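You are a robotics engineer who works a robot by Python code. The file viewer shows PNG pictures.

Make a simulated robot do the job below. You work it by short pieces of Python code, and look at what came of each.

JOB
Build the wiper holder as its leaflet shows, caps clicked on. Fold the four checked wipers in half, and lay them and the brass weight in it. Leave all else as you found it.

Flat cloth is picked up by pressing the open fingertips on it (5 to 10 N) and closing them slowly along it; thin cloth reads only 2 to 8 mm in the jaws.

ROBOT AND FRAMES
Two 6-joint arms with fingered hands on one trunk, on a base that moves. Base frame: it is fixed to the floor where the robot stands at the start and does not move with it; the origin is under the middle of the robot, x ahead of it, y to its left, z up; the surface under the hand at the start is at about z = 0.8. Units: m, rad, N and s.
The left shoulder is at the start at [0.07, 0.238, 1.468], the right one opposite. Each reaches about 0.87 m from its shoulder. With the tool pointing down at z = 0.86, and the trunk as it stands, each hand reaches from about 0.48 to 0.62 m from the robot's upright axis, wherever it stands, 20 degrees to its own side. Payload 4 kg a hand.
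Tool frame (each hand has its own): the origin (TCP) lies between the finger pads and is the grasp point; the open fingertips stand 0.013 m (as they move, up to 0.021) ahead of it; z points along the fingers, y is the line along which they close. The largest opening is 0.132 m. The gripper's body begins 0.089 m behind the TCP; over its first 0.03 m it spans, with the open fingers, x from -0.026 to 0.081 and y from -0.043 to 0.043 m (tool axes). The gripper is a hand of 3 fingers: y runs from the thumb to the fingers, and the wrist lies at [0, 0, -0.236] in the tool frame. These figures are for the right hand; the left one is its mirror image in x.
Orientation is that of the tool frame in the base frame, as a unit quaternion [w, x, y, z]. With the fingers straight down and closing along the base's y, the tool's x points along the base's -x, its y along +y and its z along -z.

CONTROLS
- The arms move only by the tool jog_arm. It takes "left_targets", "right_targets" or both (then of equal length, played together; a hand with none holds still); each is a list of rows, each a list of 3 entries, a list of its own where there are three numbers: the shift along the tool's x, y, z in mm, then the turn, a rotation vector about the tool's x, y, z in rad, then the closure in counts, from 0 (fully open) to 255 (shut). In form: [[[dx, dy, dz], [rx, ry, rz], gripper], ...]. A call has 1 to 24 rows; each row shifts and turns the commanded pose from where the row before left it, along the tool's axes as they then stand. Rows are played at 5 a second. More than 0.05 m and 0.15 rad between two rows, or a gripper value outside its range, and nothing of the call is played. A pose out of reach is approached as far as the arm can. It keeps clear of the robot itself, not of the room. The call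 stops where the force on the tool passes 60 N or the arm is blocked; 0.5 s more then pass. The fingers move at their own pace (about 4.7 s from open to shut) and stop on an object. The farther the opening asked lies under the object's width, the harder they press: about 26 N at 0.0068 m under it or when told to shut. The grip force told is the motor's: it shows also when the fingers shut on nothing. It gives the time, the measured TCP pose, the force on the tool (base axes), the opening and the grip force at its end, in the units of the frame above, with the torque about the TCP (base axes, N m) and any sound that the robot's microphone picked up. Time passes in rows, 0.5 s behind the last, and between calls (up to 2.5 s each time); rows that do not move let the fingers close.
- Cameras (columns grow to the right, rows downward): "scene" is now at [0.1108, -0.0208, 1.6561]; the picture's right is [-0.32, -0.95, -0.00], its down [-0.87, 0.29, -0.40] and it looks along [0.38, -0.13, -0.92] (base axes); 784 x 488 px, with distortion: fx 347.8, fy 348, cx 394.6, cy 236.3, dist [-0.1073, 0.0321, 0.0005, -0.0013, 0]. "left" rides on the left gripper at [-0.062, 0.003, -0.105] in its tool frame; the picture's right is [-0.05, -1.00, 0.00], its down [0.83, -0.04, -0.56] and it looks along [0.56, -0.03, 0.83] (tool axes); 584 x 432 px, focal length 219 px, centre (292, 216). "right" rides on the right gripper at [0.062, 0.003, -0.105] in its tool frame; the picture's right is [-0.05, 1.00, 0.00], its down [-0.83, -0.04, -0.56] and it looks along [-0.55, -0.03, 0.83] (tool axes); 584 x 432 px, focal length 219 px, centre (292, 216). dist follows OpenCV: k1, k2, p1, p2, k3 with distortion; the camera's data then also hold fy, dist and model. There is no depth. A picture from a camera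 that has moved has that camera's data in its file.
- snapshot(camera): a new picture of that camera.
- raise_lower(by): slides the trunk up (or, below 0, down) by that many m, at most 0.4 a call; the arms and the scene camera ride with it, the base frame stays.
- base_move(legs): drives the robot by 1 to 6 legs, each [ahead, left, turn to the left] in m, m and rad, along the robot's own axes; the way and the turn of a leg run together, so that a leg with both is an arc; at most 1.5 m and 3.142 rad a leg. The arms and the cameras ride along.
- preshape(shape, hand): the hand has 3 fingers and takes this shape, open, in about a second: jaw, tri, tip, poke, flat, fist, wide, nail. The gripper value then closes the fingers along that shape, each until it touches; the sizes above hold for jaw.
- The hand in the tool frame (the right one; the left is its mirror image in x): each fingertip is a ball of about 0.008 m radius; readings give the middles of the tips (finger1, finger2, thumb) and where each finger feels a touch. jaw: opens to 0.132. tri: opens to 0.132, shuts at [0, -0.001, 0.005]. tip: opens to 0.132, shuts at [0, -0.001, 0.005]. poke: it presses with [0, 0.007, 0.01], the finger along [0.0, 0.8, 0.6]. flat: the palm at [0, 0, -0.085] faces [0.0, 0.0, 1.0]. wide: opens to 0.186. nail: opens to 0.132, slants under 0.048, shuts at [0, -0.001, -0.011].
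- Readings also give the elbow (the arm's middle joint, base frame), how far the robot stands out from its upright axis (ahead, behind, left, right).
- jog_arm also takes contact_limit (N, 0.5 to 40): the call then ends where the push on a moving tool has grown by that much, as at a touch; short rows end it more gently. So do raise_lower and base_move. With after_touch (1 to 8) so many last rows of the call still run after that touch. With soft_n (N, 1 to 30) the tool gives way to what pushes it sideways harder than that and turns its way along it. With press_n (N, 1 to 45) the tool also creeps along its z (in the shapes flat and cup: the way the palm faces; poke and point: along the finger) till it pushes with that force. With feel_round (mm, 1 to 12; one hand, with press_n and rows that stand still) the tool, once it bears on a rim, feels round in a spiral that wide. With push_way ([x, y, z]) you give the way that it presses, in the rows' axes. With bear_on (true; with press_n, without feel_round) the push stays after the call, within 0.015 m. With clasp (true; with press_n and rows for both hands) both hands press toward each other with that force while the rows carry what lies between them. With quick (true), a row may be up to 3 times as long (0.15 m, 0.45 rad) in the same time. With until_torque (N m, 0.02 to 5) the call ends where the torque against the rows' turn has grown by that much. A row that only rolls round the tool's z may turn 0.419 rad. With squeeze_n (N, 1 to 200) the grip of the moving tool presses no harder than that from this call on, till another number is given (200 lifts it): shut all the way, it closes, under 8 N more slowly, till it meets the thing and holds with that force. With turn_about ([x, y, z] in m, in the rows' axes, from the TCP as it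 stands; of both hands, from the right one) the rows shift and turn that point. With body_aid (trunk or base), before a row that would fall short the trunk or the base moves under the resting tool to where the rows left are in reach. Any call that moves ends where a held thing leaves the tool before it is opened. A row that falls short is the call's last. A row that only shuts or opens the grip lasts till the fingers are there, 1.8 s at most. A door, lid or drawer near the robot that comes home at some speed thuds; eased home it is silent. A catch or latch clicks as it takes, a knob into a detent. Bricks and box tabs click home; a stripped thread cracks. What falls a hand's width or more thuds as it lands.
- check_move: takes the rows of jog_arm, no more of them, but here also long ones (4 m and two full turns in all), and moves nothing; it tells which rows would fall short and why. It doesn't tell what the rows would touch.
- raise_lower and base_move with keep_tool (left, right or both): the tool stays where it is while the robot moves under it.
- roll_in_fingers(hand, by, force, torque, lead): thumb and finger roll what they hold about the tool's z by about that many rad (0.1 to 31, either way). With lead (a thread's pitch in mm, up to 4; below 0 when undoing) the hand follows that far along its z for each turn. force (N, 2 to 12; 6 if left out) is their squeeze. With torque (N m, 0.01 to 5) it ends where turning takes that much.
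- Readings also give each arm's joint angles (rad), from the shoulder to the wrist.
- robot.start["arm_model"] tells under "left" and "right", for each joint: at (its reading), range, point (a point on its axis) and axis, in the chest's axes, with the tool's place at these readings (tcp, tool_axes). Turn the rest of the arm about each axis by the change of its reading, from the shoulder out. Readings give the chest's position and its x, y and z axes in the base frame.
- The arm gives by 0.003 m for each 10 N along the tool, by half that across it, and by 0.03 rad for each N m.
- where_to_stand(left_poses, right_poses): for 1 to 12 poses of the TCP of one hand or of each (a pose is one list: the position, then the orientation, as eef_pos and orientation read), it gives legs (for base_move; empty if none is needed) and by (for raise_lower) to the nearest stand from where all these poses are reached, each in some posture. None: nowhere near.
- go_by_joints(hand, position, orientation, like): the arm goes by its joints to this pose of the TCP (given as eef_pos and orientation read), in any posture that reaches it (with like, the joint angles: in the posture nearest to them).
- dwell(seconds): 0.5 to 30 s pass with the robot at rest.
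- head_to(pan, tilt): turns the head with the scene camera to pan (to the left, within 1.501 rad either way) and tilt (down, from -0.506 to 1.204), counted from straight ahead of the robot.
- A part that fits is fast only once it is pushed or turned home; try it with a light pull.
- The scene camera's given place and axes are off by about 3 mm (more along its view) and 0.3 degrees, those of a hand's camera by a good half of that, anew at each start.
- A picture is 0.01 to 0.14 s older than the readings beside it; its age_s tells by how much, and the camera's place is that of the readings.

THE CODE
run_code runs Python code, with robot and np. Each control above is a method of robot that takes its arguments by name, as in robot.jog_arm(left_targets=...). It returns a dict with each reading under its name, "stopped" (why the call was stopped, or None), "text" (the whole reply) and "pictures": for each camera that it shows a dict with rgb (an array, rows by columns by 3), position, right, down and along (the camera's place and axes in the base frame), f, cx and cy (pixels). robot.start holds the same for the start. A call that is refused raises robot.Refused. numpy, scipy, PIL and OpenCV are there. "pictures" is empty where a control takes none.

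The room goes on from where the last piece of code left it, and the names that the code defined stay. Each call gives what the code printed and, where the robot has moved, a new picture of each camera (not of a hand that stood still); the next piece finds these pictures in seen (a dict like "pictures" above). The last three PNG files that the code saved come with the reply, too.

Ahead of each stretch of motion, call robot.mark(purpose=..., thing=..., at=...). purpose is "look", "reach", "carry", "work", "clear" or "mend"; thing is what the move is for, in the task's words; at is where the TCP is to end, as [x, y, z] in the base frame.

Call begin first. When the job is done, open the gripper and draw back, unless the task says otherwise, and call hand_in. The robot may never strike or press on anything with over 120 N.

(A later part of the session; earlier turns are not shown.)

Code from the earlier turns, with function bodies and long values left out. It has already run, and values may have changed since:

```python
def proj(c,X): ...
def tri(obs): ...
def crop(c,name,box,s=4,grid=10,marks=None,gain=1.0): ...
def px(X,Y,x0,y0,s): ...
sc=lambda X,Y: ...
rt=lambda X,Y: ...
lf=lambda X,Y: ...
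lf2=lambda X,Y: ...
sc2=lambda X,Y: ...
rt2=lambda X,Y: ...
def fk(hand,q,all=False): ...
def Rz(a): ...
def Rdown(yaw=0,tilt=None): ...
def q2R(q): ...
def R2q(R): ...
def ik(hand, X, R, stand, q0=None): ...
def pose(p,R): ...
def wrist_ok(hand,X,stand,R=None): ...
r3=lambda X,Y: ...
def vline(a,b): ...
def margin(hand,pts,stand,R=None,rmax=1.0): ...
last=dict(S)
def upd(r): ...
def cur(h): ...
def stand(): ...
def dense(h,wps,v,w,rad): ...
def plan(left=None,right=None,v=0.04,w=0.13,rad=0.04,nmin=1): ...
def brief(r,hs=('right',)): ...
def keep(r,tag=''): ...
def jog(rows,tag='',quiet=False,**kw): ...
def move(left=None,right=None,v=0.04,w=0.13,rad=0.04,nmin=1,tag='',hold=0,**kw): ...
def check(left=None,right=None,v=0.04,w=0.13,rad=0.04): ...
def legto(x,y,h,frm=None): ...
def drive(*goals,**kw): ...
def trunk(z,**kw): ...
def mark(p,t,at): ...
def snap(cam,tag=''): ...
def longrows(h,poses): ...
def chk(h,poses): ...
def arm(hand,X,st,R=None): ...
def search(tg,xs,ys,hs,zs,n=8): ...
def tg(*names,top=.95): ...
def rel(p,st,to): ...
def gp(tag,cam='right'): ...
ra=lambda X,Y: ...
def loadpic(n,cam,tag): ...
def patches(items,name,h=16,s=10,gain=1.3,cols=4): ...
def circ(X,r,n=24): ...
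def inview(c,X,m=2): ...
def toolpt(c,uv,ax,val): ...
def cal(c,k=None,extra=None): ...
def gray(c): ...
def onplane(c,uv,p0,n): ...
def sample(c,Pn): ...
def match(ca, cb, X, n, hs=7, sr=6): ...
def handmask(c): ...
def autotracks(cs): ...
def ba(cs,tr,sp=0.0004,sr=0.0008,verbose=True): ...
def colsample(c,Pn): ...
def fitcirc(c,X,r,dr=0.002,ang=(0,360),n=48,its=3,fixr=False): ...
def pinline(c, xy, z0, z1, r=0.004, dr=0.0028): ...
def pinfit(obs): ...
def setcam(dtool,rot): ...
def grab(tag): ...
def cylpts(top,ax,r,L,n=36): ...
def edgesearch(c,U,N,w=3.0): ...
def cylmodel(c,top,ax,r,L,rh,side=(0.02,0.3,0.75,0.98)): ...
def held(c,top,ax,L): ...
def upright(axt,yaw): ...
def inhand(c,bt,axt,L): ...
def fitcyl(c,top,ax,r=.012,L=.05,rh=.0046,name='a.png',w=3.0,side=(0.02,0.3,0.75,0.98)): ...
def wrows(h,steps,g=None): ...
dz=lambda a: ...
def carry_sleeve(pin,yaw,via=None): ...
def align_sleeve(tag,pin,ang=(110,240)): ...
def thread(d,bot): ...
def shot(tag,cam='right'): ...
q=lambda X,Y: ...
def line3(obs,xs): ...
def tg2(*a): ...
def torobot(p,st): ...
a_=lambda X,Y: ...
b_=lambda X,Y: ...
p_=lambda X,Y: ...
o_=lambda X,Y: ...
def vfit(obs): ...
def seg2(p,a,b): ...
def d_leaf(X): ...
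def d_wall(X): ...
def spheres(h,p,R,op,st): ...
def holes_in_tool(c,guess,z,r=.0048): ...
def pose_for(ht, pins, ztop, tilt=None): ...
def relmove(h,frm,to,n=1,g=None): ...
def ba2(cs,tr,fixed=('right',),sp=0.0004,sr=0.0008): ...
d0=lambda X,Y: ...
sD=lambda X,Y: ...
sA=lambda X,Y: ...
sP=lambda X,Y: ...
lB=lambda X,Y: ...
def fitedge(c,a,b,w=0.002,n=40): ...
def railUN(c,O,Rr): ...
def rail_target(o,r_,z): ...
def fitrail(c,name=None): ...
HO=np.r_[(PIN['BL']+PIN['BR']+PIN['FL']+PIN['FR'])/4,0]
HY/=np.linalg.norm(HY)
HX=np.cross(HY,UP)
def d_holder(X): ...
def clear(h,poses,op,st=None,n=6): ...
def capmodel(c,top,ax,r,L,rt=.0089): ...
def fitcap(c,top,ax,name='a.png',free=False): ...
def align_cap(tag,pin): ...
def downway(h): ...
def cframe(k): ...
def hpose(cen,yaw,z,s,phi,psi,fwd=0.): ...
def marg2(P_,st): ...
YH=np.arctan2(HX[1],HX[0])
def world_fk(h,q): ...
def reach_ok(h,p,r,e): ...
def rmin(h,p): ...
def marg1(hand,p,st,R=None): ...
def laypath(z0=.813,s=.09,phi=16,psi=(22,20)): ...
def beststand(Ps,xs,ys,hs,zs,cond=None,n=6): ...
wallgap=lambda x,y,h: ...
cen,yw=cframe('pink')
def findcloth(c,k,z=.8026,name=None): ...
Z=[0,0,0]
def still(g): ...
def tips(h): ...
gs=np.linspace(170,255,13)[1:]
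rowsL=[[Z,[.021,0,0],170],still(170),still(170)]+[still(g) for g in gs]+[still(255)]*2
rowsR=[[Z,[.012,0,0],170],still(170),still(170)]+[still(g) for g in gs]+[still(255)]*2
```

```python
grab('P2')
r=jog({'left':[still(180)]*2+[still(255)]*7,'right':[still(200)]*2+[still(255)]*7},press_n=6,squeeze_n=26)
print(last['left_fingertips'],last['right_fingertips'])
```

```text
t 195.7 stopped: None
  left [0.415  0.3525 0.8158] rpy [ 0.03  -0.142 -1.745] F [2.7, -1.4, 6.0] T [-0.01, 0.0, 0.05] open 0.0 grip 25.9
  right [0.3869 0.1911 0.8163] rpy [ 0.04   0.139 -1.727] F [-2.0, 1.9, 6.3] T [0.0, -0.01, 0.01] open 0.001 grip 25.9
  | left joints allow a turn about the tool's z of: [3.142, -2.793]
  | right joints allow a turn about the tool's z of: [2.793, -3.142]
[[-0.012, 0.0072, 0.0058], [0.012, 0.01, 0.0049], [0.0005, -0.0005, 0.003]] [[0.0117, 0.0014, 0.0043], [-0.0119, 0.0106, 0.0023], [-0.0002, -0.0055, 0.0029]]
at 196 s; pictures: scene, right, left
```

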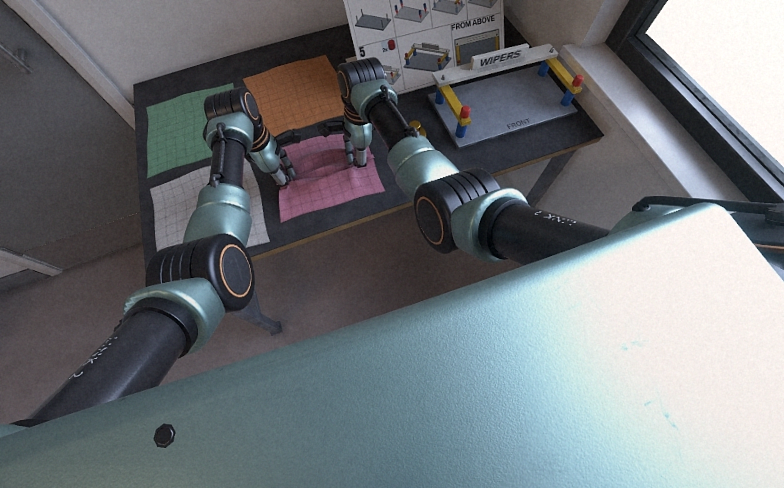

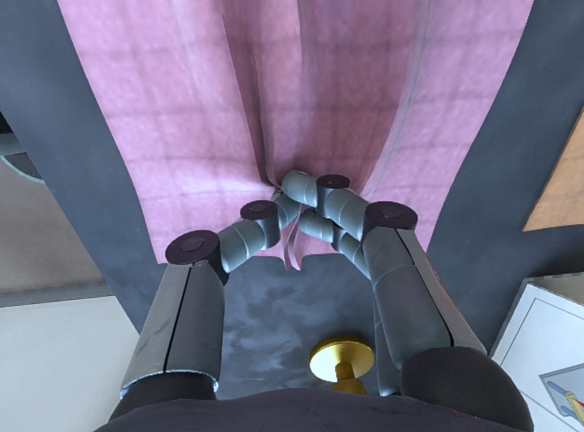

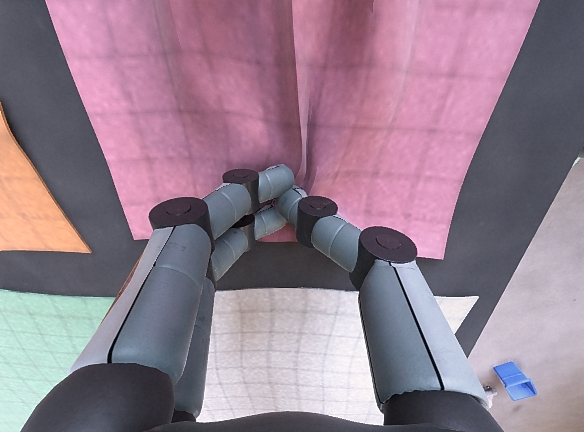

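```python
grab('P3')
crop(gp('P3'),'a.png',(200,100,400,290),4.5,gain=1.3); crop(gp('P3','left'),'b.png',(190,90,390,280),4.5,gain=1.1)
mark('work','pink wiper',cur('right')[0]+[0,0,.04])
r=jog({h:wrows(h,[[0,0,.005],[0,0,.008],[0,0,.01],[0,0,.01],[0,0,.01]]) for h in('left','right')})
```

```text
t 197.3 stopped: None
  left [0.414  0.3529 0.8544] rpy [ 0.022 -0.139 -1.747] F [-0.2, -1.4, 0.1] T [0.02, -0.01, 0.02] open 0.0 grip 11.9
  right [0.3878 0.1905 0.8564] rpy [ 0.04   0.137 -1.727] F [0.1, 1.8, -0.6] T [-0.09, -0.04, -0.01] open 0.0005 grip 25.9
  | left joints allow a turn about the tool's z of: [3.142, -2.793]
  | right joints allow a turn about the tool's z of: [2.793, -3.142]
at 197 s; pictures: scene, right, left, a.png, b.png
```

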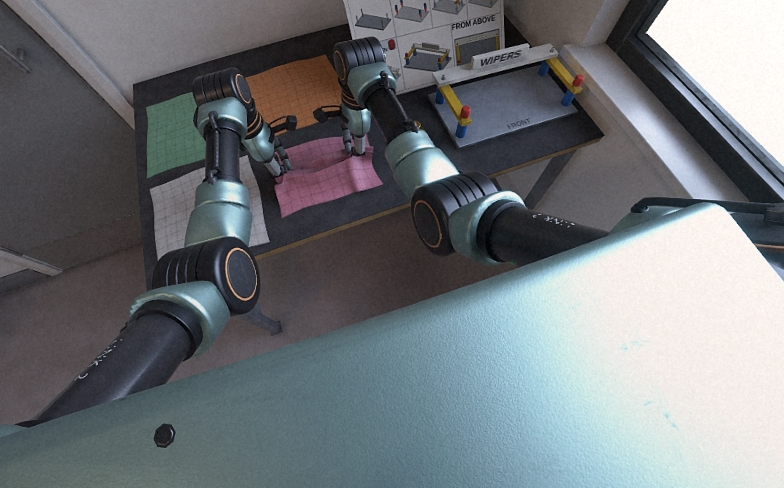

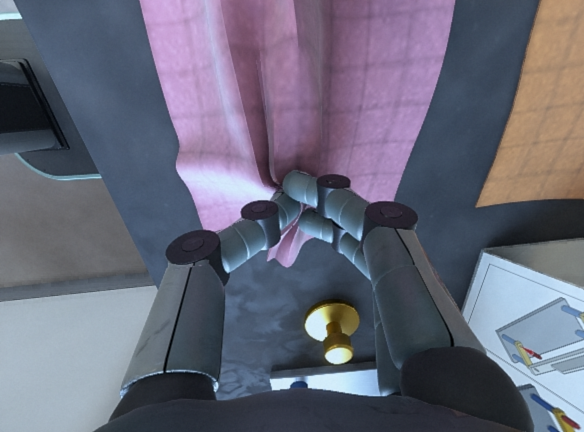

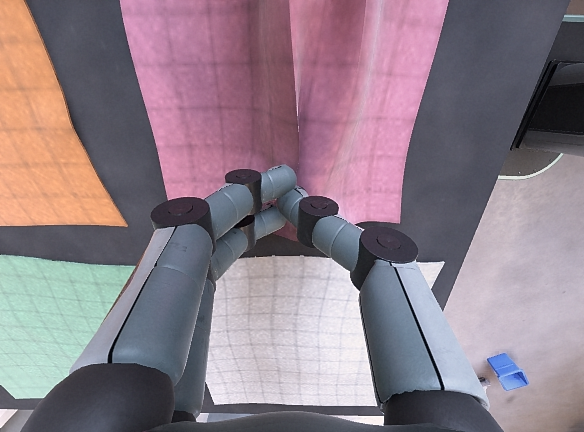

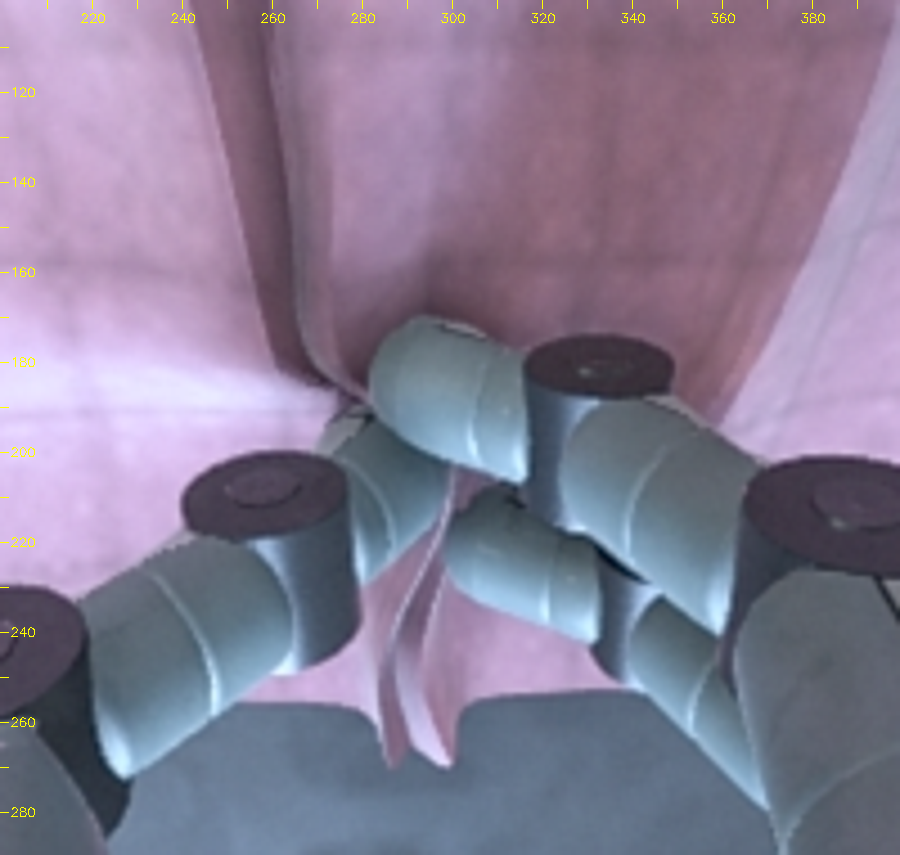

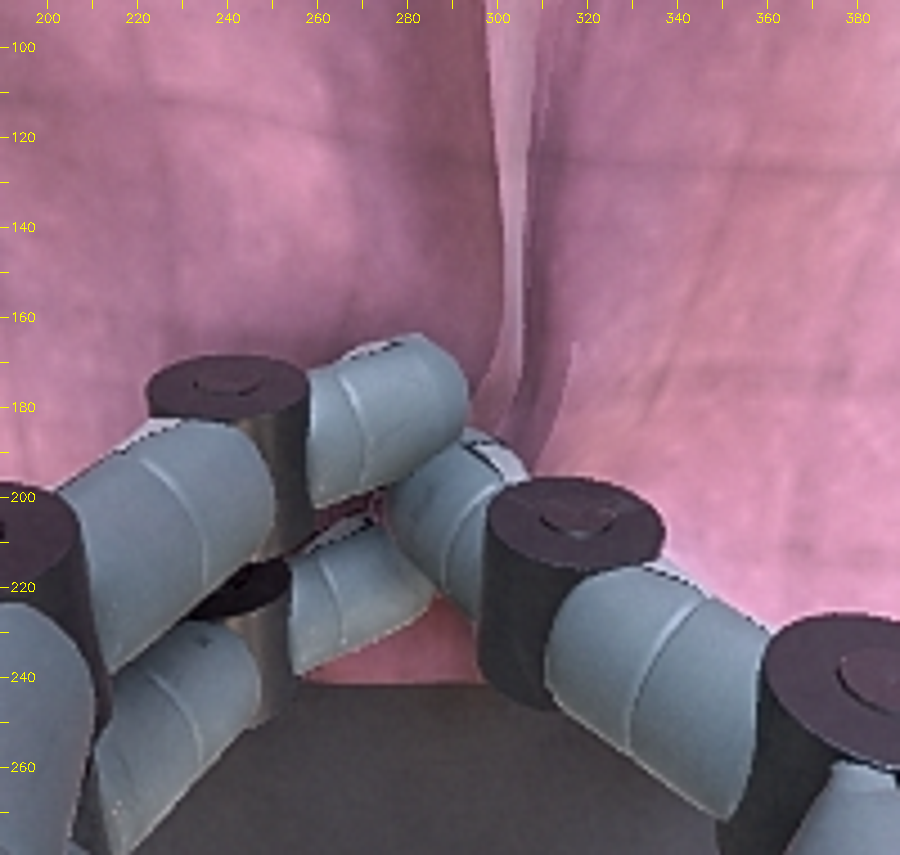

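```python
grab('P4')
crop(gp('P4','left'),'a.png',(110,0,470,280),4,gain=1.0)
crop(gp('P4','scene'),'b.png',(255,115,395,230),10,gain=1.3)
crop(gp('P4'),'c.png',(130,0,470,290),4,gain=1.0)
```

```text
at 197 s; pictures: a.png, b.png, c.png
```

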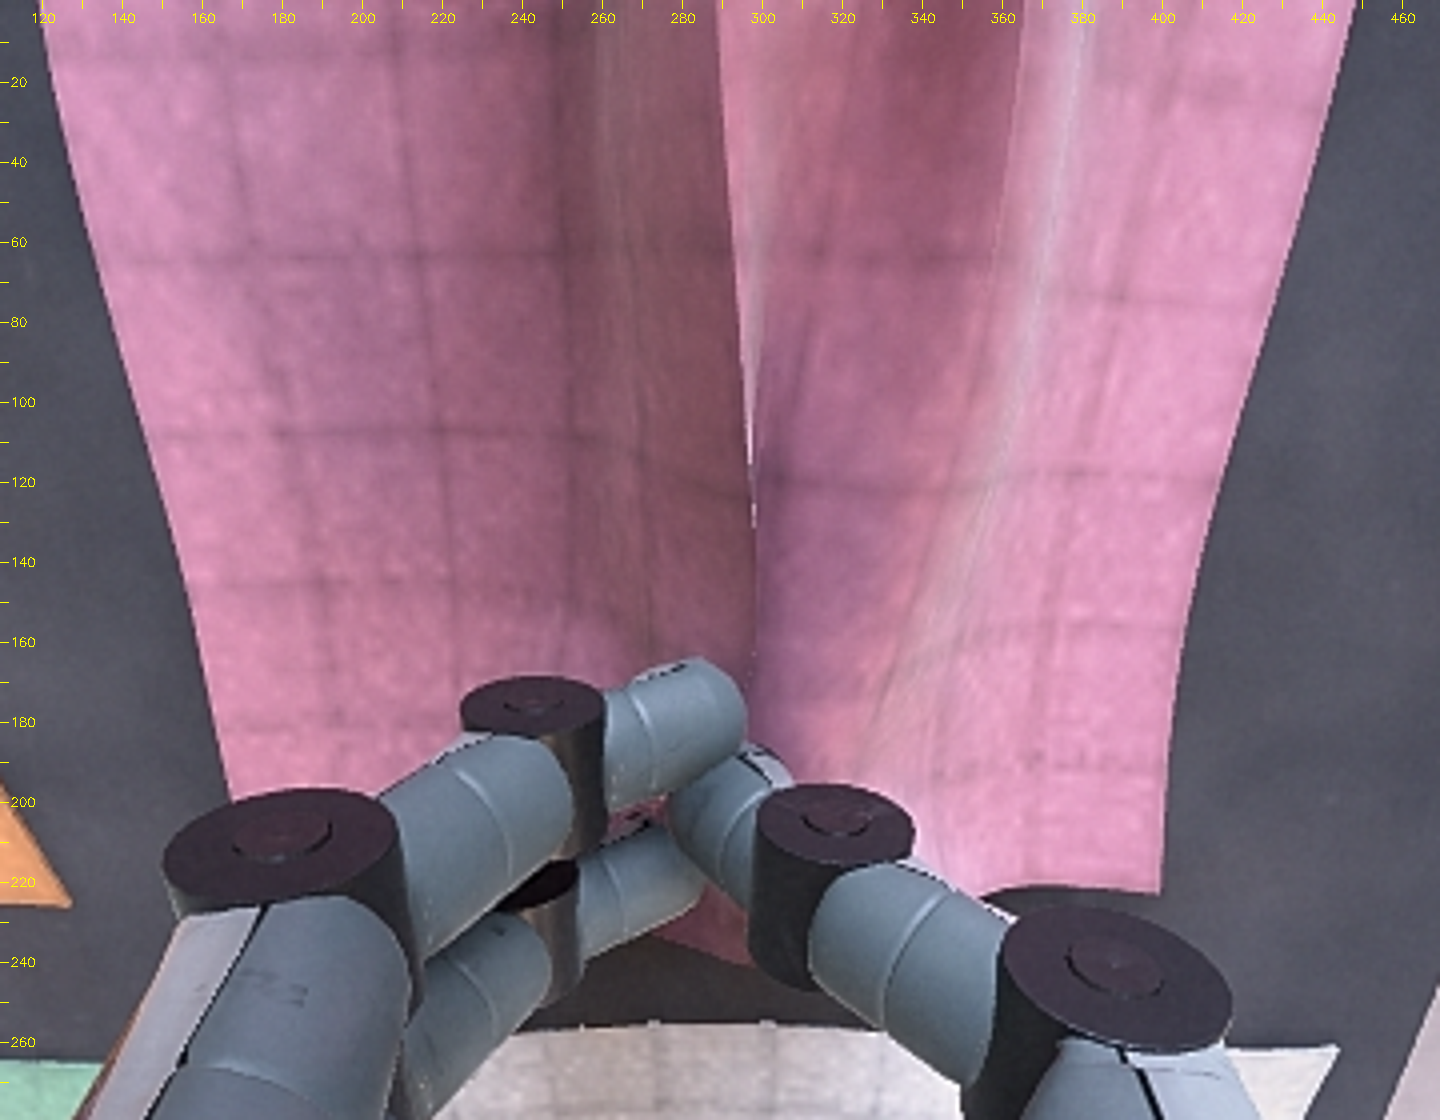

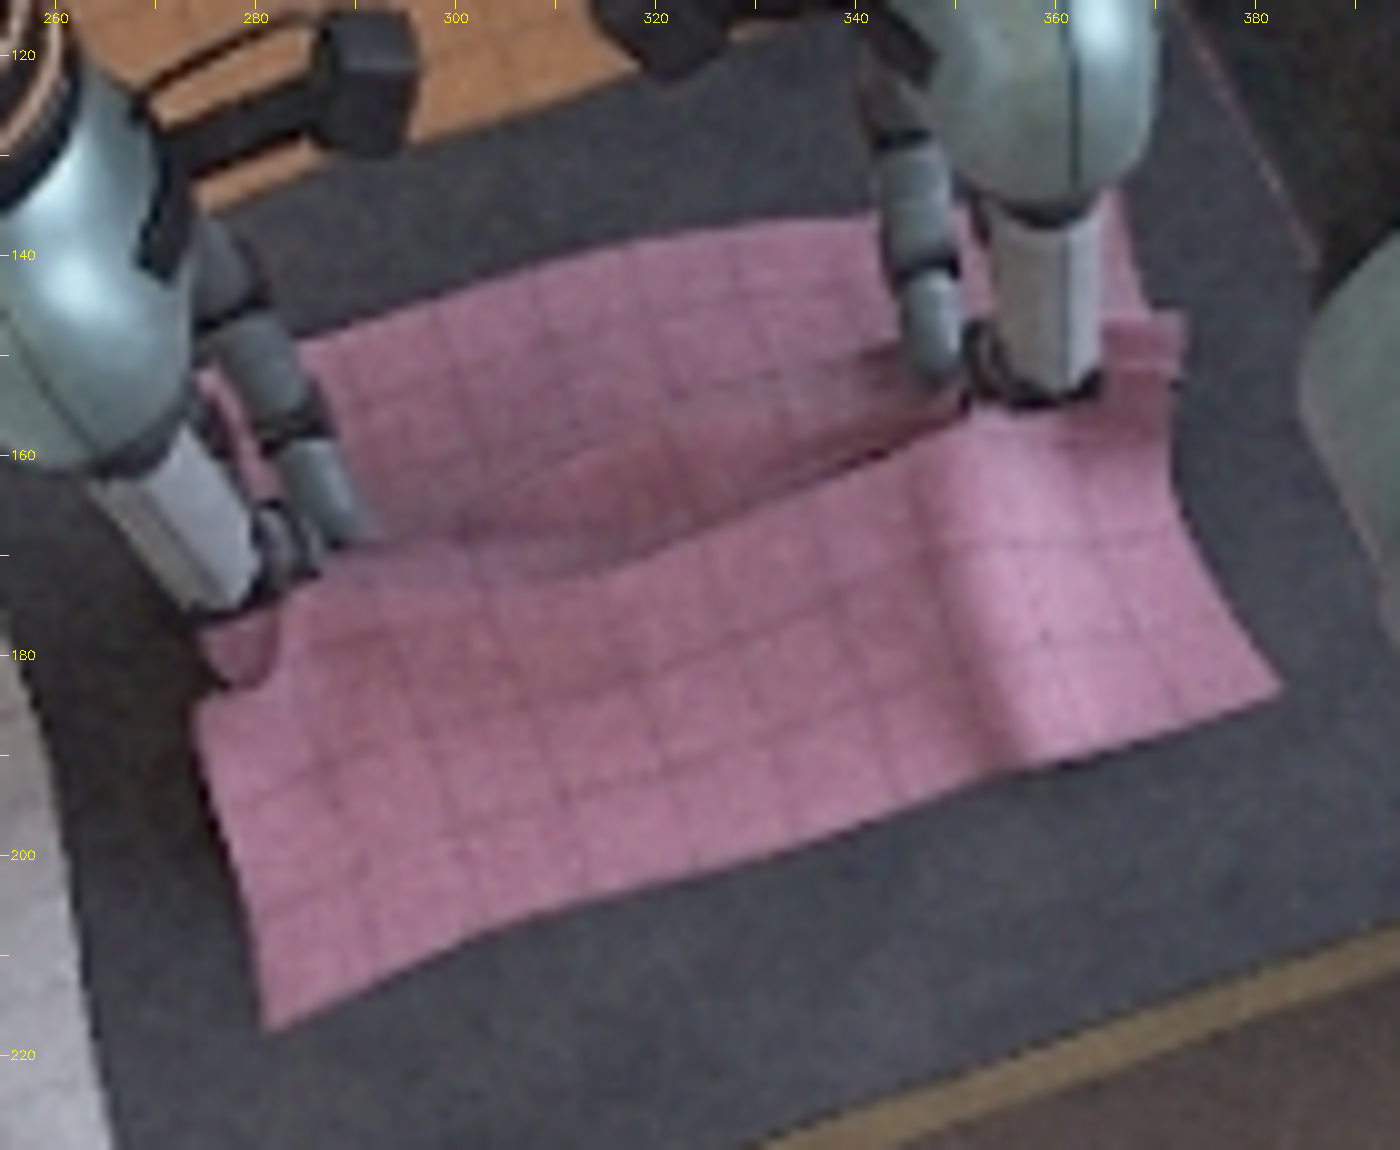

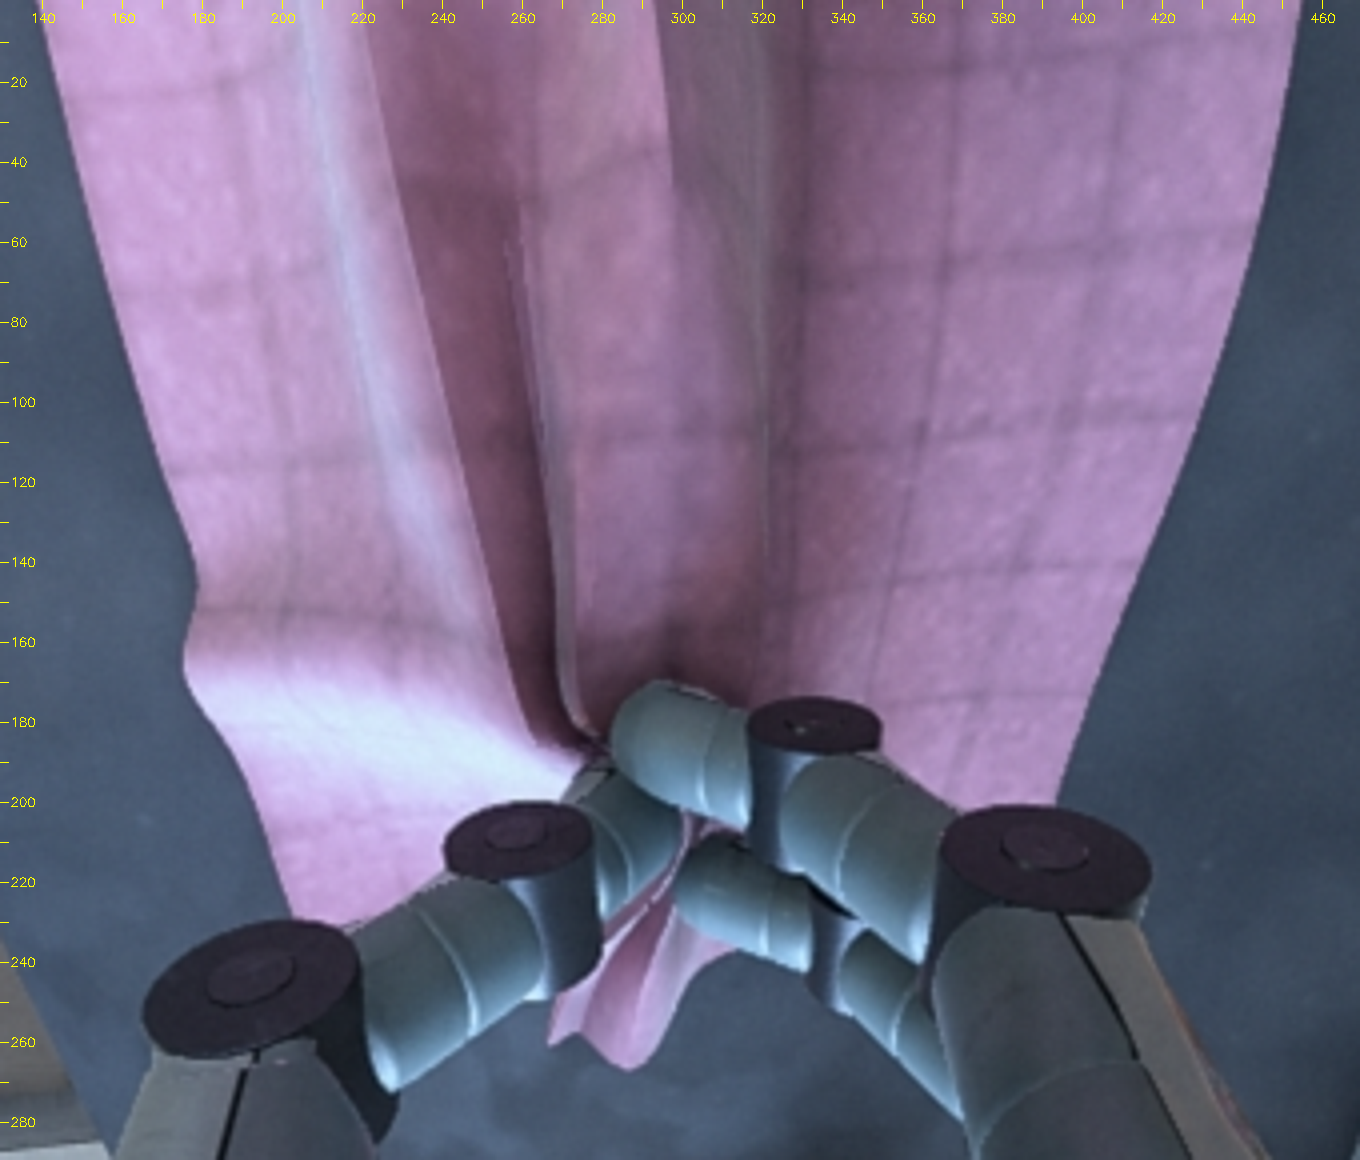

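```python
for cam in ('scene','left','right'):
    shot('V0',cam)
from PIL import Image
for cam in ('scene','left','right'):
    c=gp('V0',cam)
    im=Image.fromarray(np.array(c['rgb']).astype(np.uint8))
    im=im.resize((im.width*2,im.height*2),Image.LANCZOS); im.save(f'v0_{cam}.png')
```

```text
at 197 s; pictures: v0_scene.png, v0_left.png, v0_right.png
```

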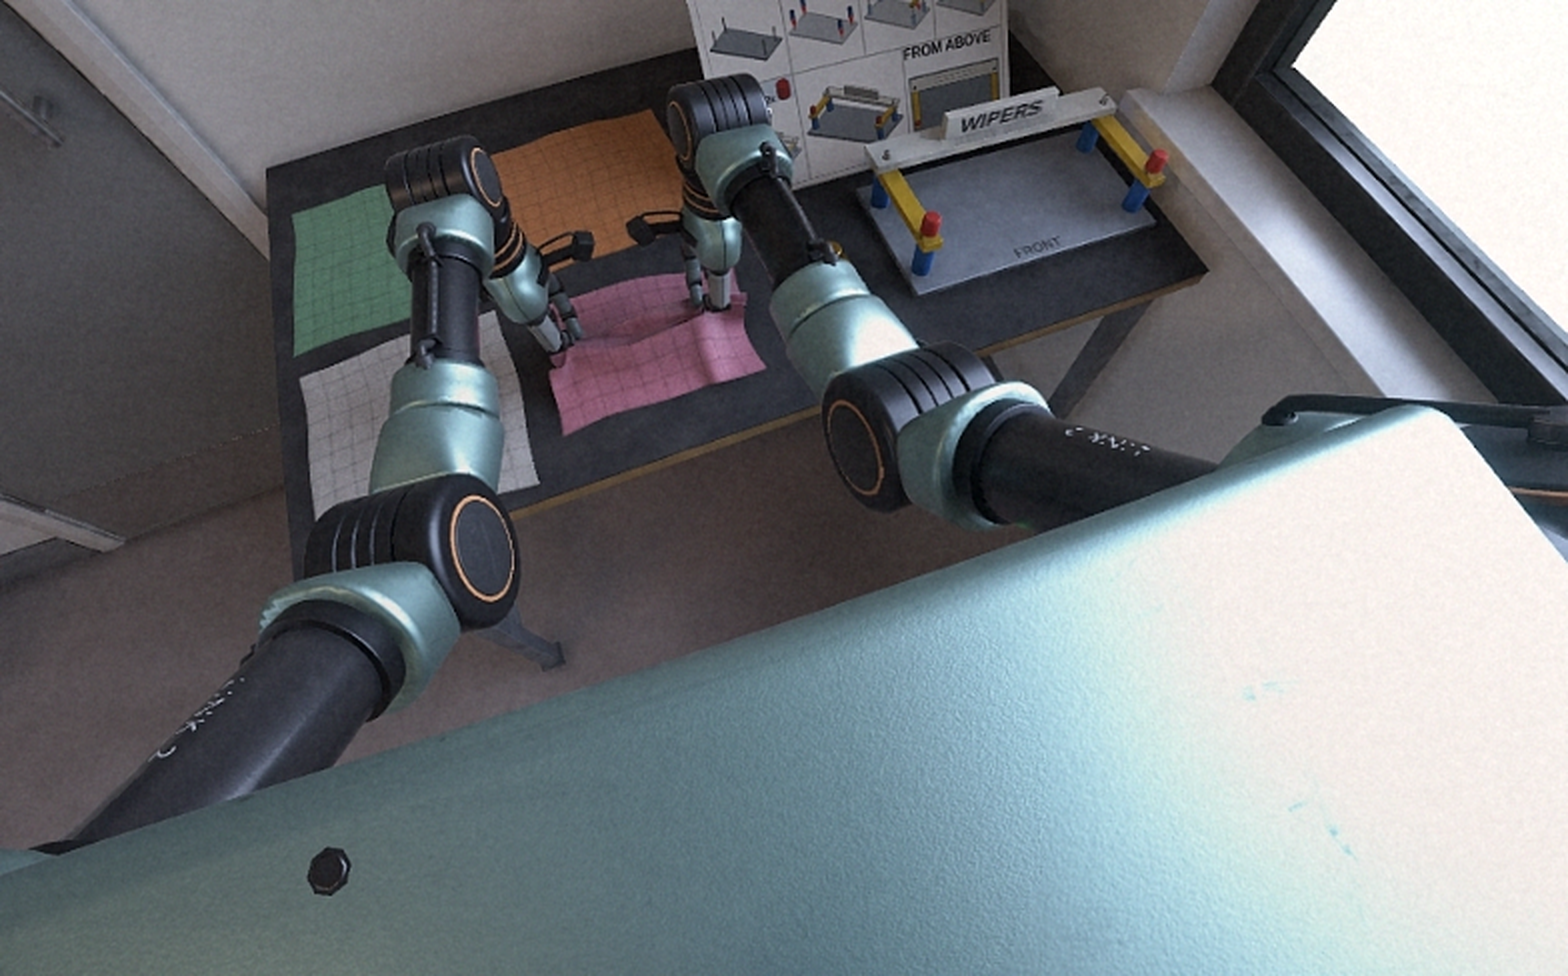

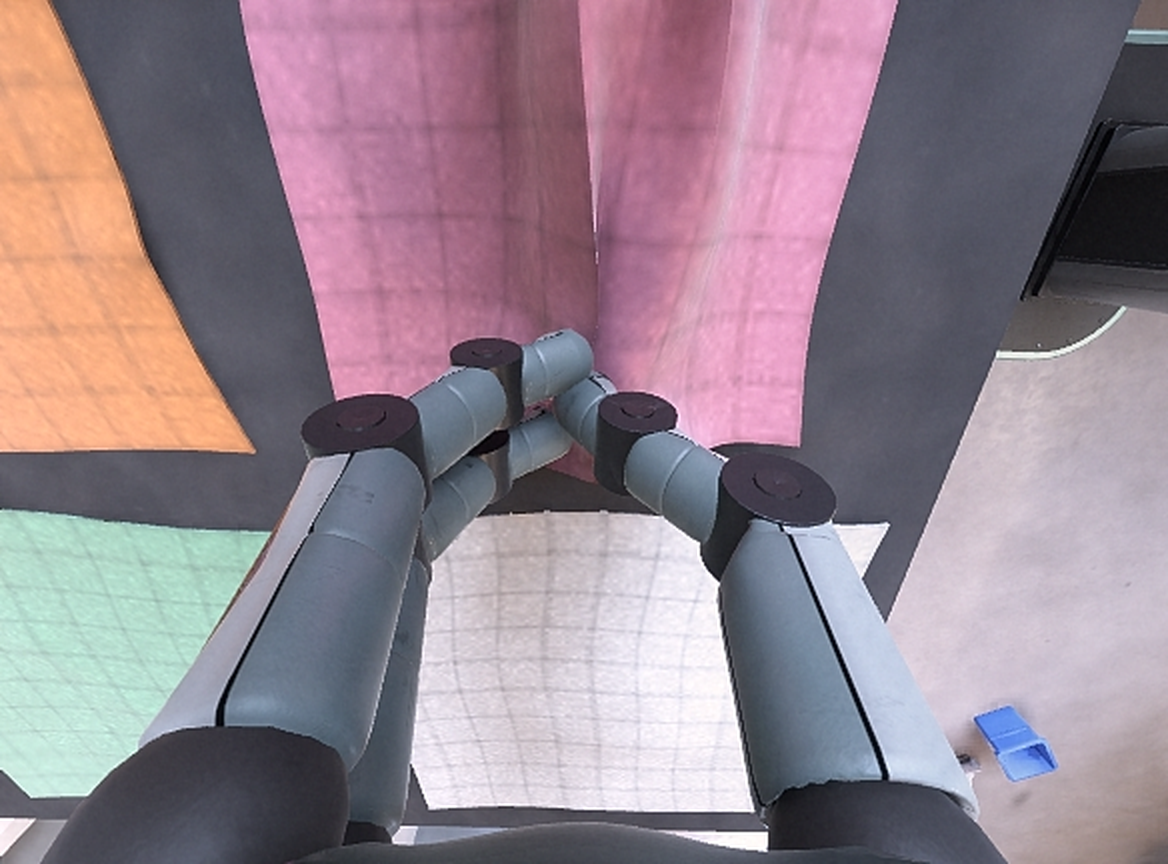

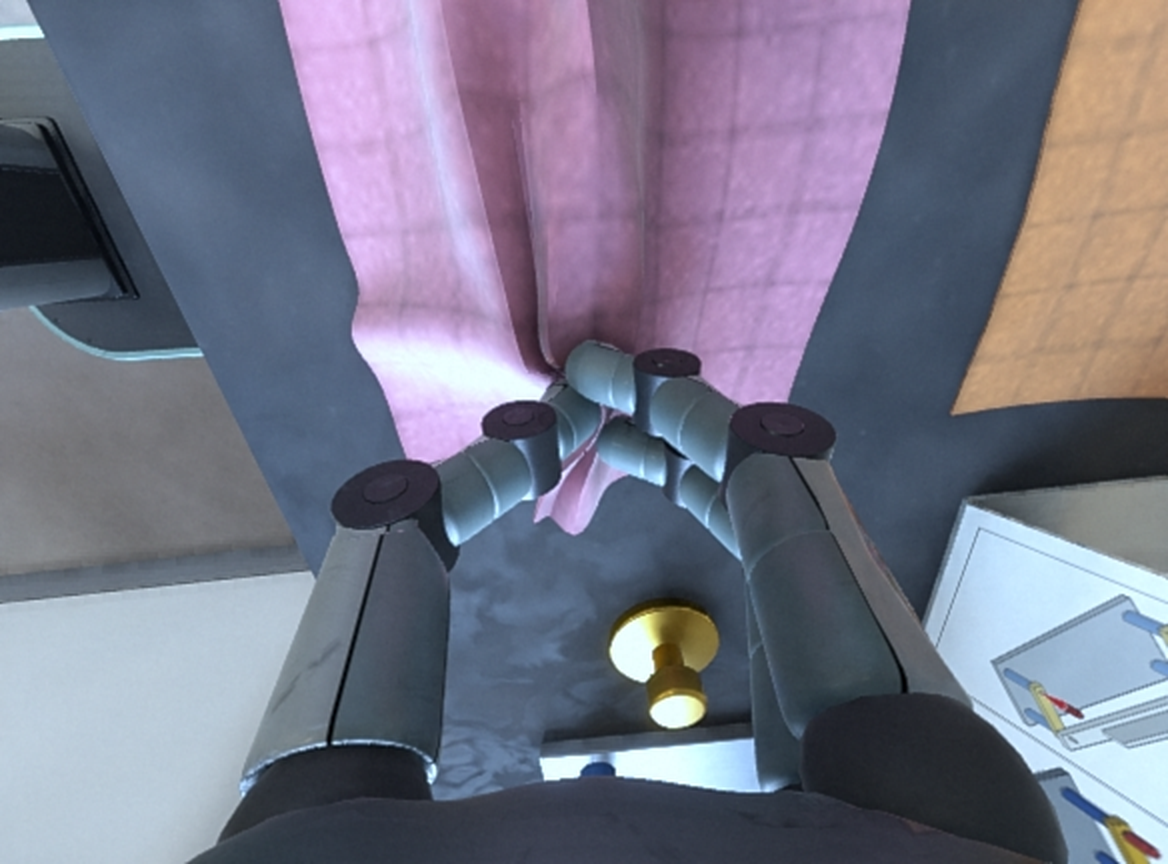

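```python
print(cen,yw,stand())
for h in('left','right'): print(h,cur(h)[0])
P1=hpose(cen,yw,0.905,0.083,11,8)
print(marg2(P1,stand()))
mark('carry','pink wiper',P1['right'][0])
r=move(left=[dict(p=P1['left'][0],R=P1['left'][1])],right=[dict(p=P1['right'][0],R=P1['right'][1])],v=0.015)
```

```text
[0.397  0.2732] -0.16528358395536902 (-0.2022, 0.3799, -0.157, 1.3094)
left [0.414  0.3529 0.8544]
right [0.3878 0.1905 0.8564]
[0.007, 0.006]
t 198.9 stopped: None
  left [0.4102 0.3553 0.9049] rpy [ 0.143 -0.187 -1.765] F [-0.3, -1.3, -0.3] T [-0.03, -0.02, 0.02] open 0.0 grip 11.8
  right [0.3835 0.1915 0.9055] rpy [ 0.144  0.187 -1.711] F [0.1, 2.0, -0.5] T [-0.08, -0.06, -0.03] open 0.0005 grip 25.8
  | left joints allow a turn about the tool's z of: [2.967, -2.793]
  | right joints allow a turn about the tool's z of: [2.793, -2.967]
at 199 s; pictures: scene, right, left
```

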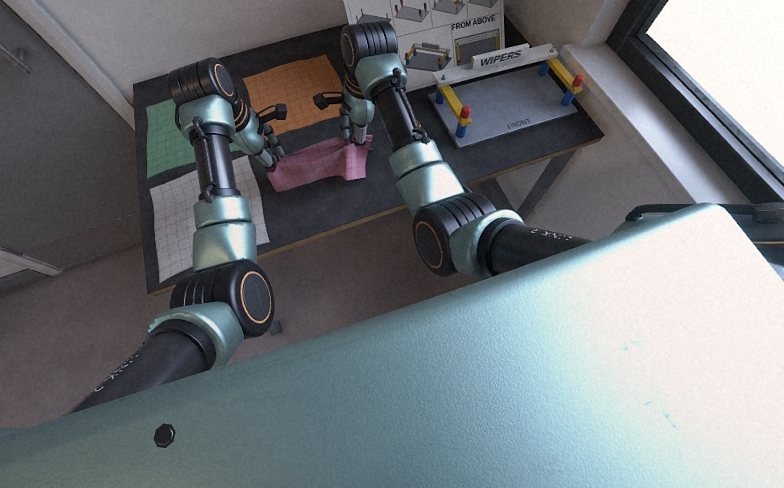

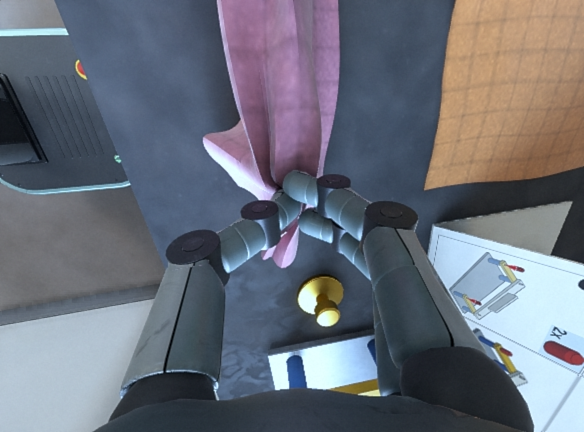

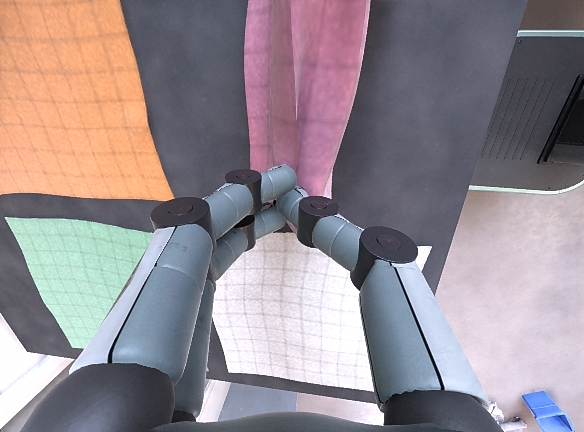

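```python
grab('P5')
crop(gp('P5','scene'),'a.png',(240,110,400,220),s=7,gain=1.3)
print(last['text'] if 'text' in last else '')
st=stand()
for z,phi,psi in((1.0,15,15),(1.02,18,18),(1.02,22,20),(1.0,20,20)):
    for fw in (0,0.02):
        P=hpose(cen,yw,z,0.083,phi,psi,fw); print(z,phi,psi,fw,marg2(P,st))
LS=(-0.25,-0.05,-0.36,1.31)
for P in laypath(z0=.813,s=.083,phi=22): print(np.round(P['left'][0],3),np.round(P['right'][0],3),marg2(P,LS))
```

```text
time_s: 198.9
left_eef_pos: [0.4102, 0.3553, 0.9049]
left_orientation: [0.114, 0.763, 0.636, -0.027]
left_wrist_force: [-0.3, -1.3, -0.3]
left_wrist_torque: [-0.03, -0.02, 0.02]
left_opening: 0.0
left_grasp_force: 11.8
left_shape: tip
left_fingertips: [[-0.0116, 0.0057, 0.0068], [0.012, 0.01, 0.0049], [0.0005, -0.0005, 0.003]]
left_joint angles: [0.585, -0.272, 0.0, 1.286, -0.059, -1.721, 0.099]
left_elbow: [0.083, 0.485, 1.069]
right_eef_pos: [0.3835, 0.1915, 0.9055]
right_orientation: [-0.007, 0.754, 0.646, 0.117]
right_wrist_force: [0.1, 2.0, -0.5]
right_wrist_torque: [-0.08, -0.06, -0.03]
right_opening: 0.0005
right_grasp_force: 25.8
right_shape: jaw
right_fingertips: [[0.0122, 0.0018, 0.005], [-0.0122, 0.0094, 0.0015], [-0.0004, -0.0053, 0.0021]]
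right_joint angles: [0.576, -0.243, 0.0, 1.311, -0.033, -1.733, 0.103]
right_elbow: [0.033, 0.177, 1.065]
left joints allow a turn about the tool's z of: [2.967, -2.793]
right joints allow a turn about the tool's z of: [2.793, -2.967]
trunk travel left (down, up): [-0.755, 0.185]
robot x, y, heading: [-0.2022, 0.3799, -0.157]
stands out: [0.66, 0.27, 0.3, 0.3]
chest position: [-0.199, 0.3771, 1.3094]
chest axes: [[0.9872, -0.1593, -0.0031], [0.1593, 0.9872, 0.0001], [0.0031, -0.0006, 1.0]]
head pan, tilt: [-0.328, 1.154]
1.0 15 15 0 [-0.002, 0.007]
1.0 15 15 0.02 [0.036, 0.04]
1.02 18 18 0 [0.012, 0.025]
1.02 18 18 0.02 [0.048, 0.056]
1.02 22 20 0 [0.041, 0.057]
1.02 22 20 0.02 [0.074, 0.085]
1.0 20 20 0 [0.013, 0.028]
1.0 20 20 0.02 [0.048, 0.058]
[ 0.412 -0.157  0.938] [ 0.393 -0.322  0.938] [0.148, 0.107]
[ 0.422 -0.158  0.913] [ 0.403 -0.323  0.913] [0.167, 0.057]
[ 0.387 -0.154  0.888] [ 0.368 -0.319  0.888] [0.097, 0.084]
[ 0.352 -0.15   0.853] [ 0.333 -0.315  0.853] [0.048, 0.049]
[ 0.33  -0.147  0.831] [ 0.311 -0.312  0.831] [0.033, 0.031]
at 199 s; pictures: a.png
```

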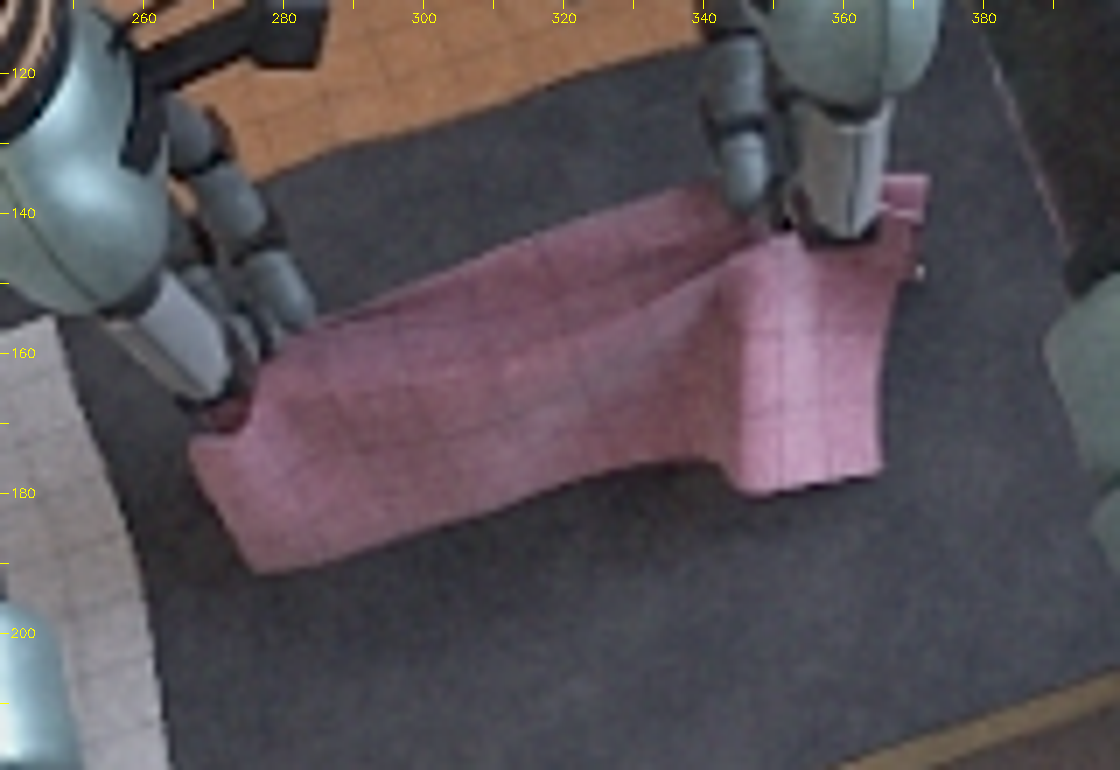

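```python
def relP(P,frm,to):
    return {h:(rel(p,frm,to),Rz(to[2]-frm[2])@R) for h,(p,R) in P.items()}
def W(P,h,**k): return dict(p=P[h][0],R=P[h][1],**k)
st=stand(); LS=(-0.25,-0.05,-0.36,st[3])
for fw in(0,0.015):
  Pe=hpose(HO,YH,1.035,0.083,22,22,fw); Pc=relP(Pe,LS,st)
  print(marg2(Pe,LS),marg2(Pc,st),np.round(Pc['left'][0],3),np.round(Pc['right'][0],3))
Pe=hpose(HO,YH,1.035,0.083,22,22,0.005); Pc=relP(Pe,LS,st)
Pm=hpose(cen,yw,0.96,0.083,15,14,0.01); print(marg2(Pm,st))
check(left=[W(Pm,'left'),W(Pc,'left')],right=[W(Pm,'right'),W(Pc,'right')],v=0.025)
for h in('left','right'):
    clear(h,[Pm[h],Pc[h]],0,st,n=3)
    for t in(0.33,0.66,1):
        s_=tuple(np.array(st)+(np.array(LS)-np.array(st))*t); clear(h,[relP(Pc,st,s_)[h]],0,s_,n=3)
    clear(h,[P[h] for P in laypath(s=.083,phi=22)],0,LS,n=5)
```

```text
[0.143, 0.091] [0.143, 0.091] [0.448 0.407 1.035] [0.462 0.242 1.035]
[0.171, 0.107] [0.171, 0.107] [0.463 0.408 1.035] [0.477 0.243 1.035]
[0.016, 0.022]
8 rows: every row is in reach
left fingertips at the last pose, as now bent (base frame): [[0.46, 0.395, 1.036], [0.464, 0.418, 1.03], [0.454, 0.407, 1.032]]
right fingertips at the last pose, as now bent (base frame): [[0.468, 0.255, 1.035], [0.479, 0.232, 1.032], [0.463, 0.242, 1.03]]
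[(0.3104, ('leaf', 'tip'), 0), (0.3147, ('leaf', 'dip'), 0), (0.3181, ('leaf', 'mid'), 0)]
[(0.2385, ('leaf', 'tip'), 0), (0.2483, ('leaf', 'dip'), 0), (0.2549, ('leaf', 'mid'), 0)]
[(0.1686, ('holder', 'tip'), 0), (0.1776, ('holder', 'dip'), 0), (0.1845, ('holder', 'mid'), 0)]
[(0.1119, ('holder', 'tip'), 0), (0.1313, ('holder', 'dip'), 0), (0.1458, ('holder', 'mid'), 0)]
[(0.0137, ('holder', 'tip'), 1), (0.0184, ('holder', 'dip'), 1), (0.0196, ('holder', 'prox'), 4), (0.02, ('holder', 'pip'), 4), (0.0201, ('holder', 'palm'), 4)]
[(0.2186, ('leaf', 'tip'), 0), (0.2189, ('leaf', 'dip'), 0), (0.2196, ('leaf', 'mid'), 0)]
[(0.1747, ('holder', 'tip'), 0), (0.1832, ('holder', 'dip'), 0), (0.1836, ('holder', 'mid'), 0)]
[(0.1091, ('holder', 'tip'), 0), (0.1267, ('holder', 'dip'), 0), (0.1407, ('holder', 'mid'), 0)]
[(0.1052, ('wall', 'wrist'), 0), (0.1119, ('holder', 'tip'), 0), (0.1138, ('wall', 'palm'), 0)]
[(0.0137, ('holder', 'tip'), 1), (0.0184, ('holder', 'dip'), 1), (0.0196, ('holder', 'prox'), 4), (0.02, ('holder', 'pip'), 4), (0.0201, ('holder', 'palm'), 4)]
at 199 s; pictures: scene
```

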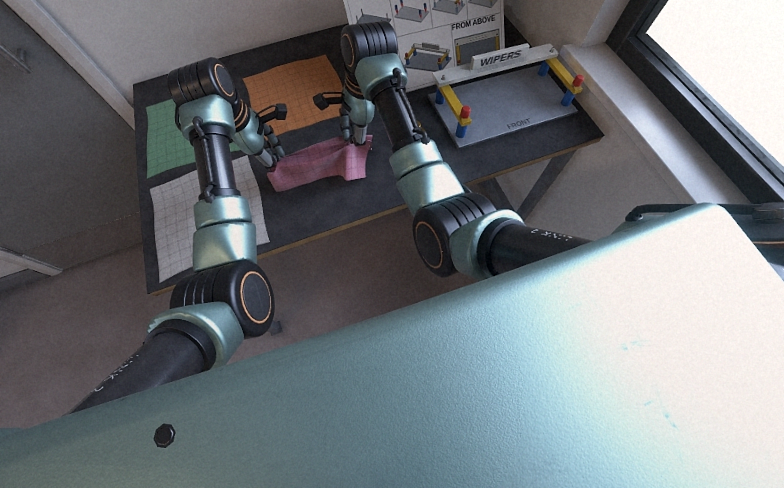

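```python
mark('carry','pink wiper',Pe['right'][0])
r=move(left=[W(Pm,'left'),W(Pc,'left')],right=[W(Pm,'right'),W(Pc,'right')],v=0.025)
if not r['stopped']:
    for cam in('left','right','scene'): shot('P6',cam)
    r=drive(LS[:3])
```

```text
t 201.5 stopped: None
  left [0.4532 0.4086 1.0346] rpy [ 0.412 -0.354 -1.628] F [0.1, -0.1, -0.3] T [-0.03, -0.01, 0.01] open 0.0 grip 11.4
  right [0.4669 0.2422 1.0346] rpy [ 0.406  0.361 -1.337] F [-1.1, 0.7, -0.2] T [-0.08, -0.16, -0.11] open 0.0 grip 26.1
  | left joints allow a turn about the tool's z of: [3.142, -2.618]
  | right joints allow a turn about the tool's z of: [2.967, -2.793]
t 205.3 stopped: None
  left [ 0.3949 -0.1588  1.0345] rpy [ 0.413 -0.354 -1.832] F [0.2, 0.1, -0.5] T [-0.08, 0.01, -0.02] open 0.0 grip 11.8
  right [ 0.3763 -0.325   1.0352] rpy [ 0.408  0.356 -1.537] F [-0.2, 1.2, -0.5] T [-0.08, -0.07, -0.07] open 0.0 grip 26.9
stand (-0.2522, -0.061, -0.361, 1.3094) [0.73, 0.27, 0.3, 0.3]
at 206 s; pictures: scene, right, left
```

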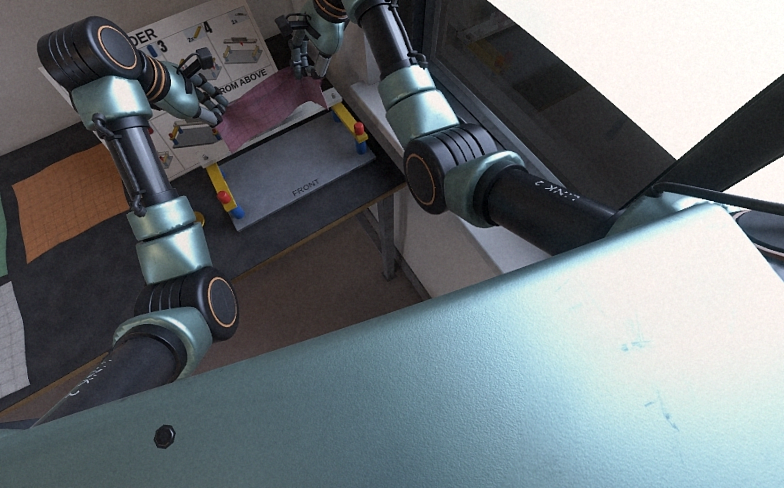

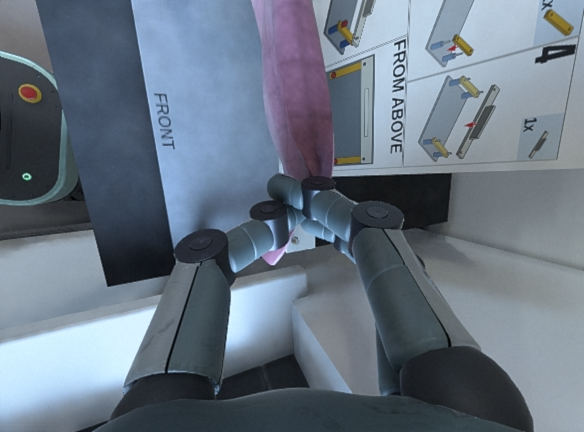

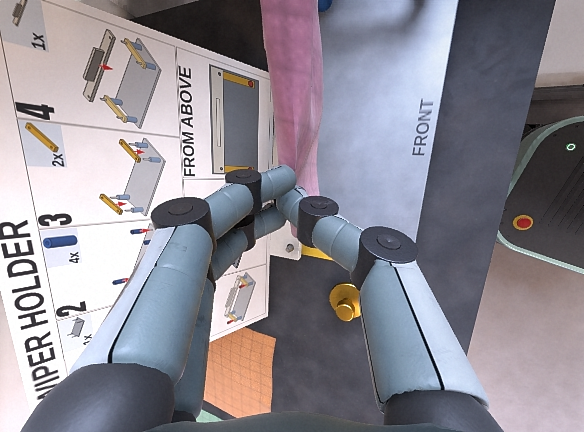

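```python
for cam in('left','right','scene'): shot('P7',cam)
def HW(x,y,z): return np.r_[np.array(HO)[:2]+x*np.array(HX)[:2]+y*np.array(HY)[:2],z]
def WH(p): d=np.array(p)[:2]-np.array(HO)[:2]; return np.array([d@np.array(HX)[:2],d@np.array(HY)[:2],p[2]])
c=gp('P7','scene')
pts=[HW(x,y,.813) for x in(-.095,.095) for y in(-.18,.18)]+[HW(-.06,y,.901) for y in(-.16,.16)]
crop(c,'a.png',(180,30,400,240),s=5,gain=1.5,marks=[proj(c,p) for p in pts])
crop(gp('P7','right'),'b.png',(200,0,400,290),s=3.5,gain=1.2)
crop(gp('P7','left'),'c.png',(200,0,400,290),s=3.5,gain=1.2)
for h in('left','right'): print(WH(cur(h)[0]))
```

```text
[0.0033 0.0791 1.0345]
[ 0.0041 -0.0881  1.0352]
at 206 s; pictures: a.png, b.png, c.png
```

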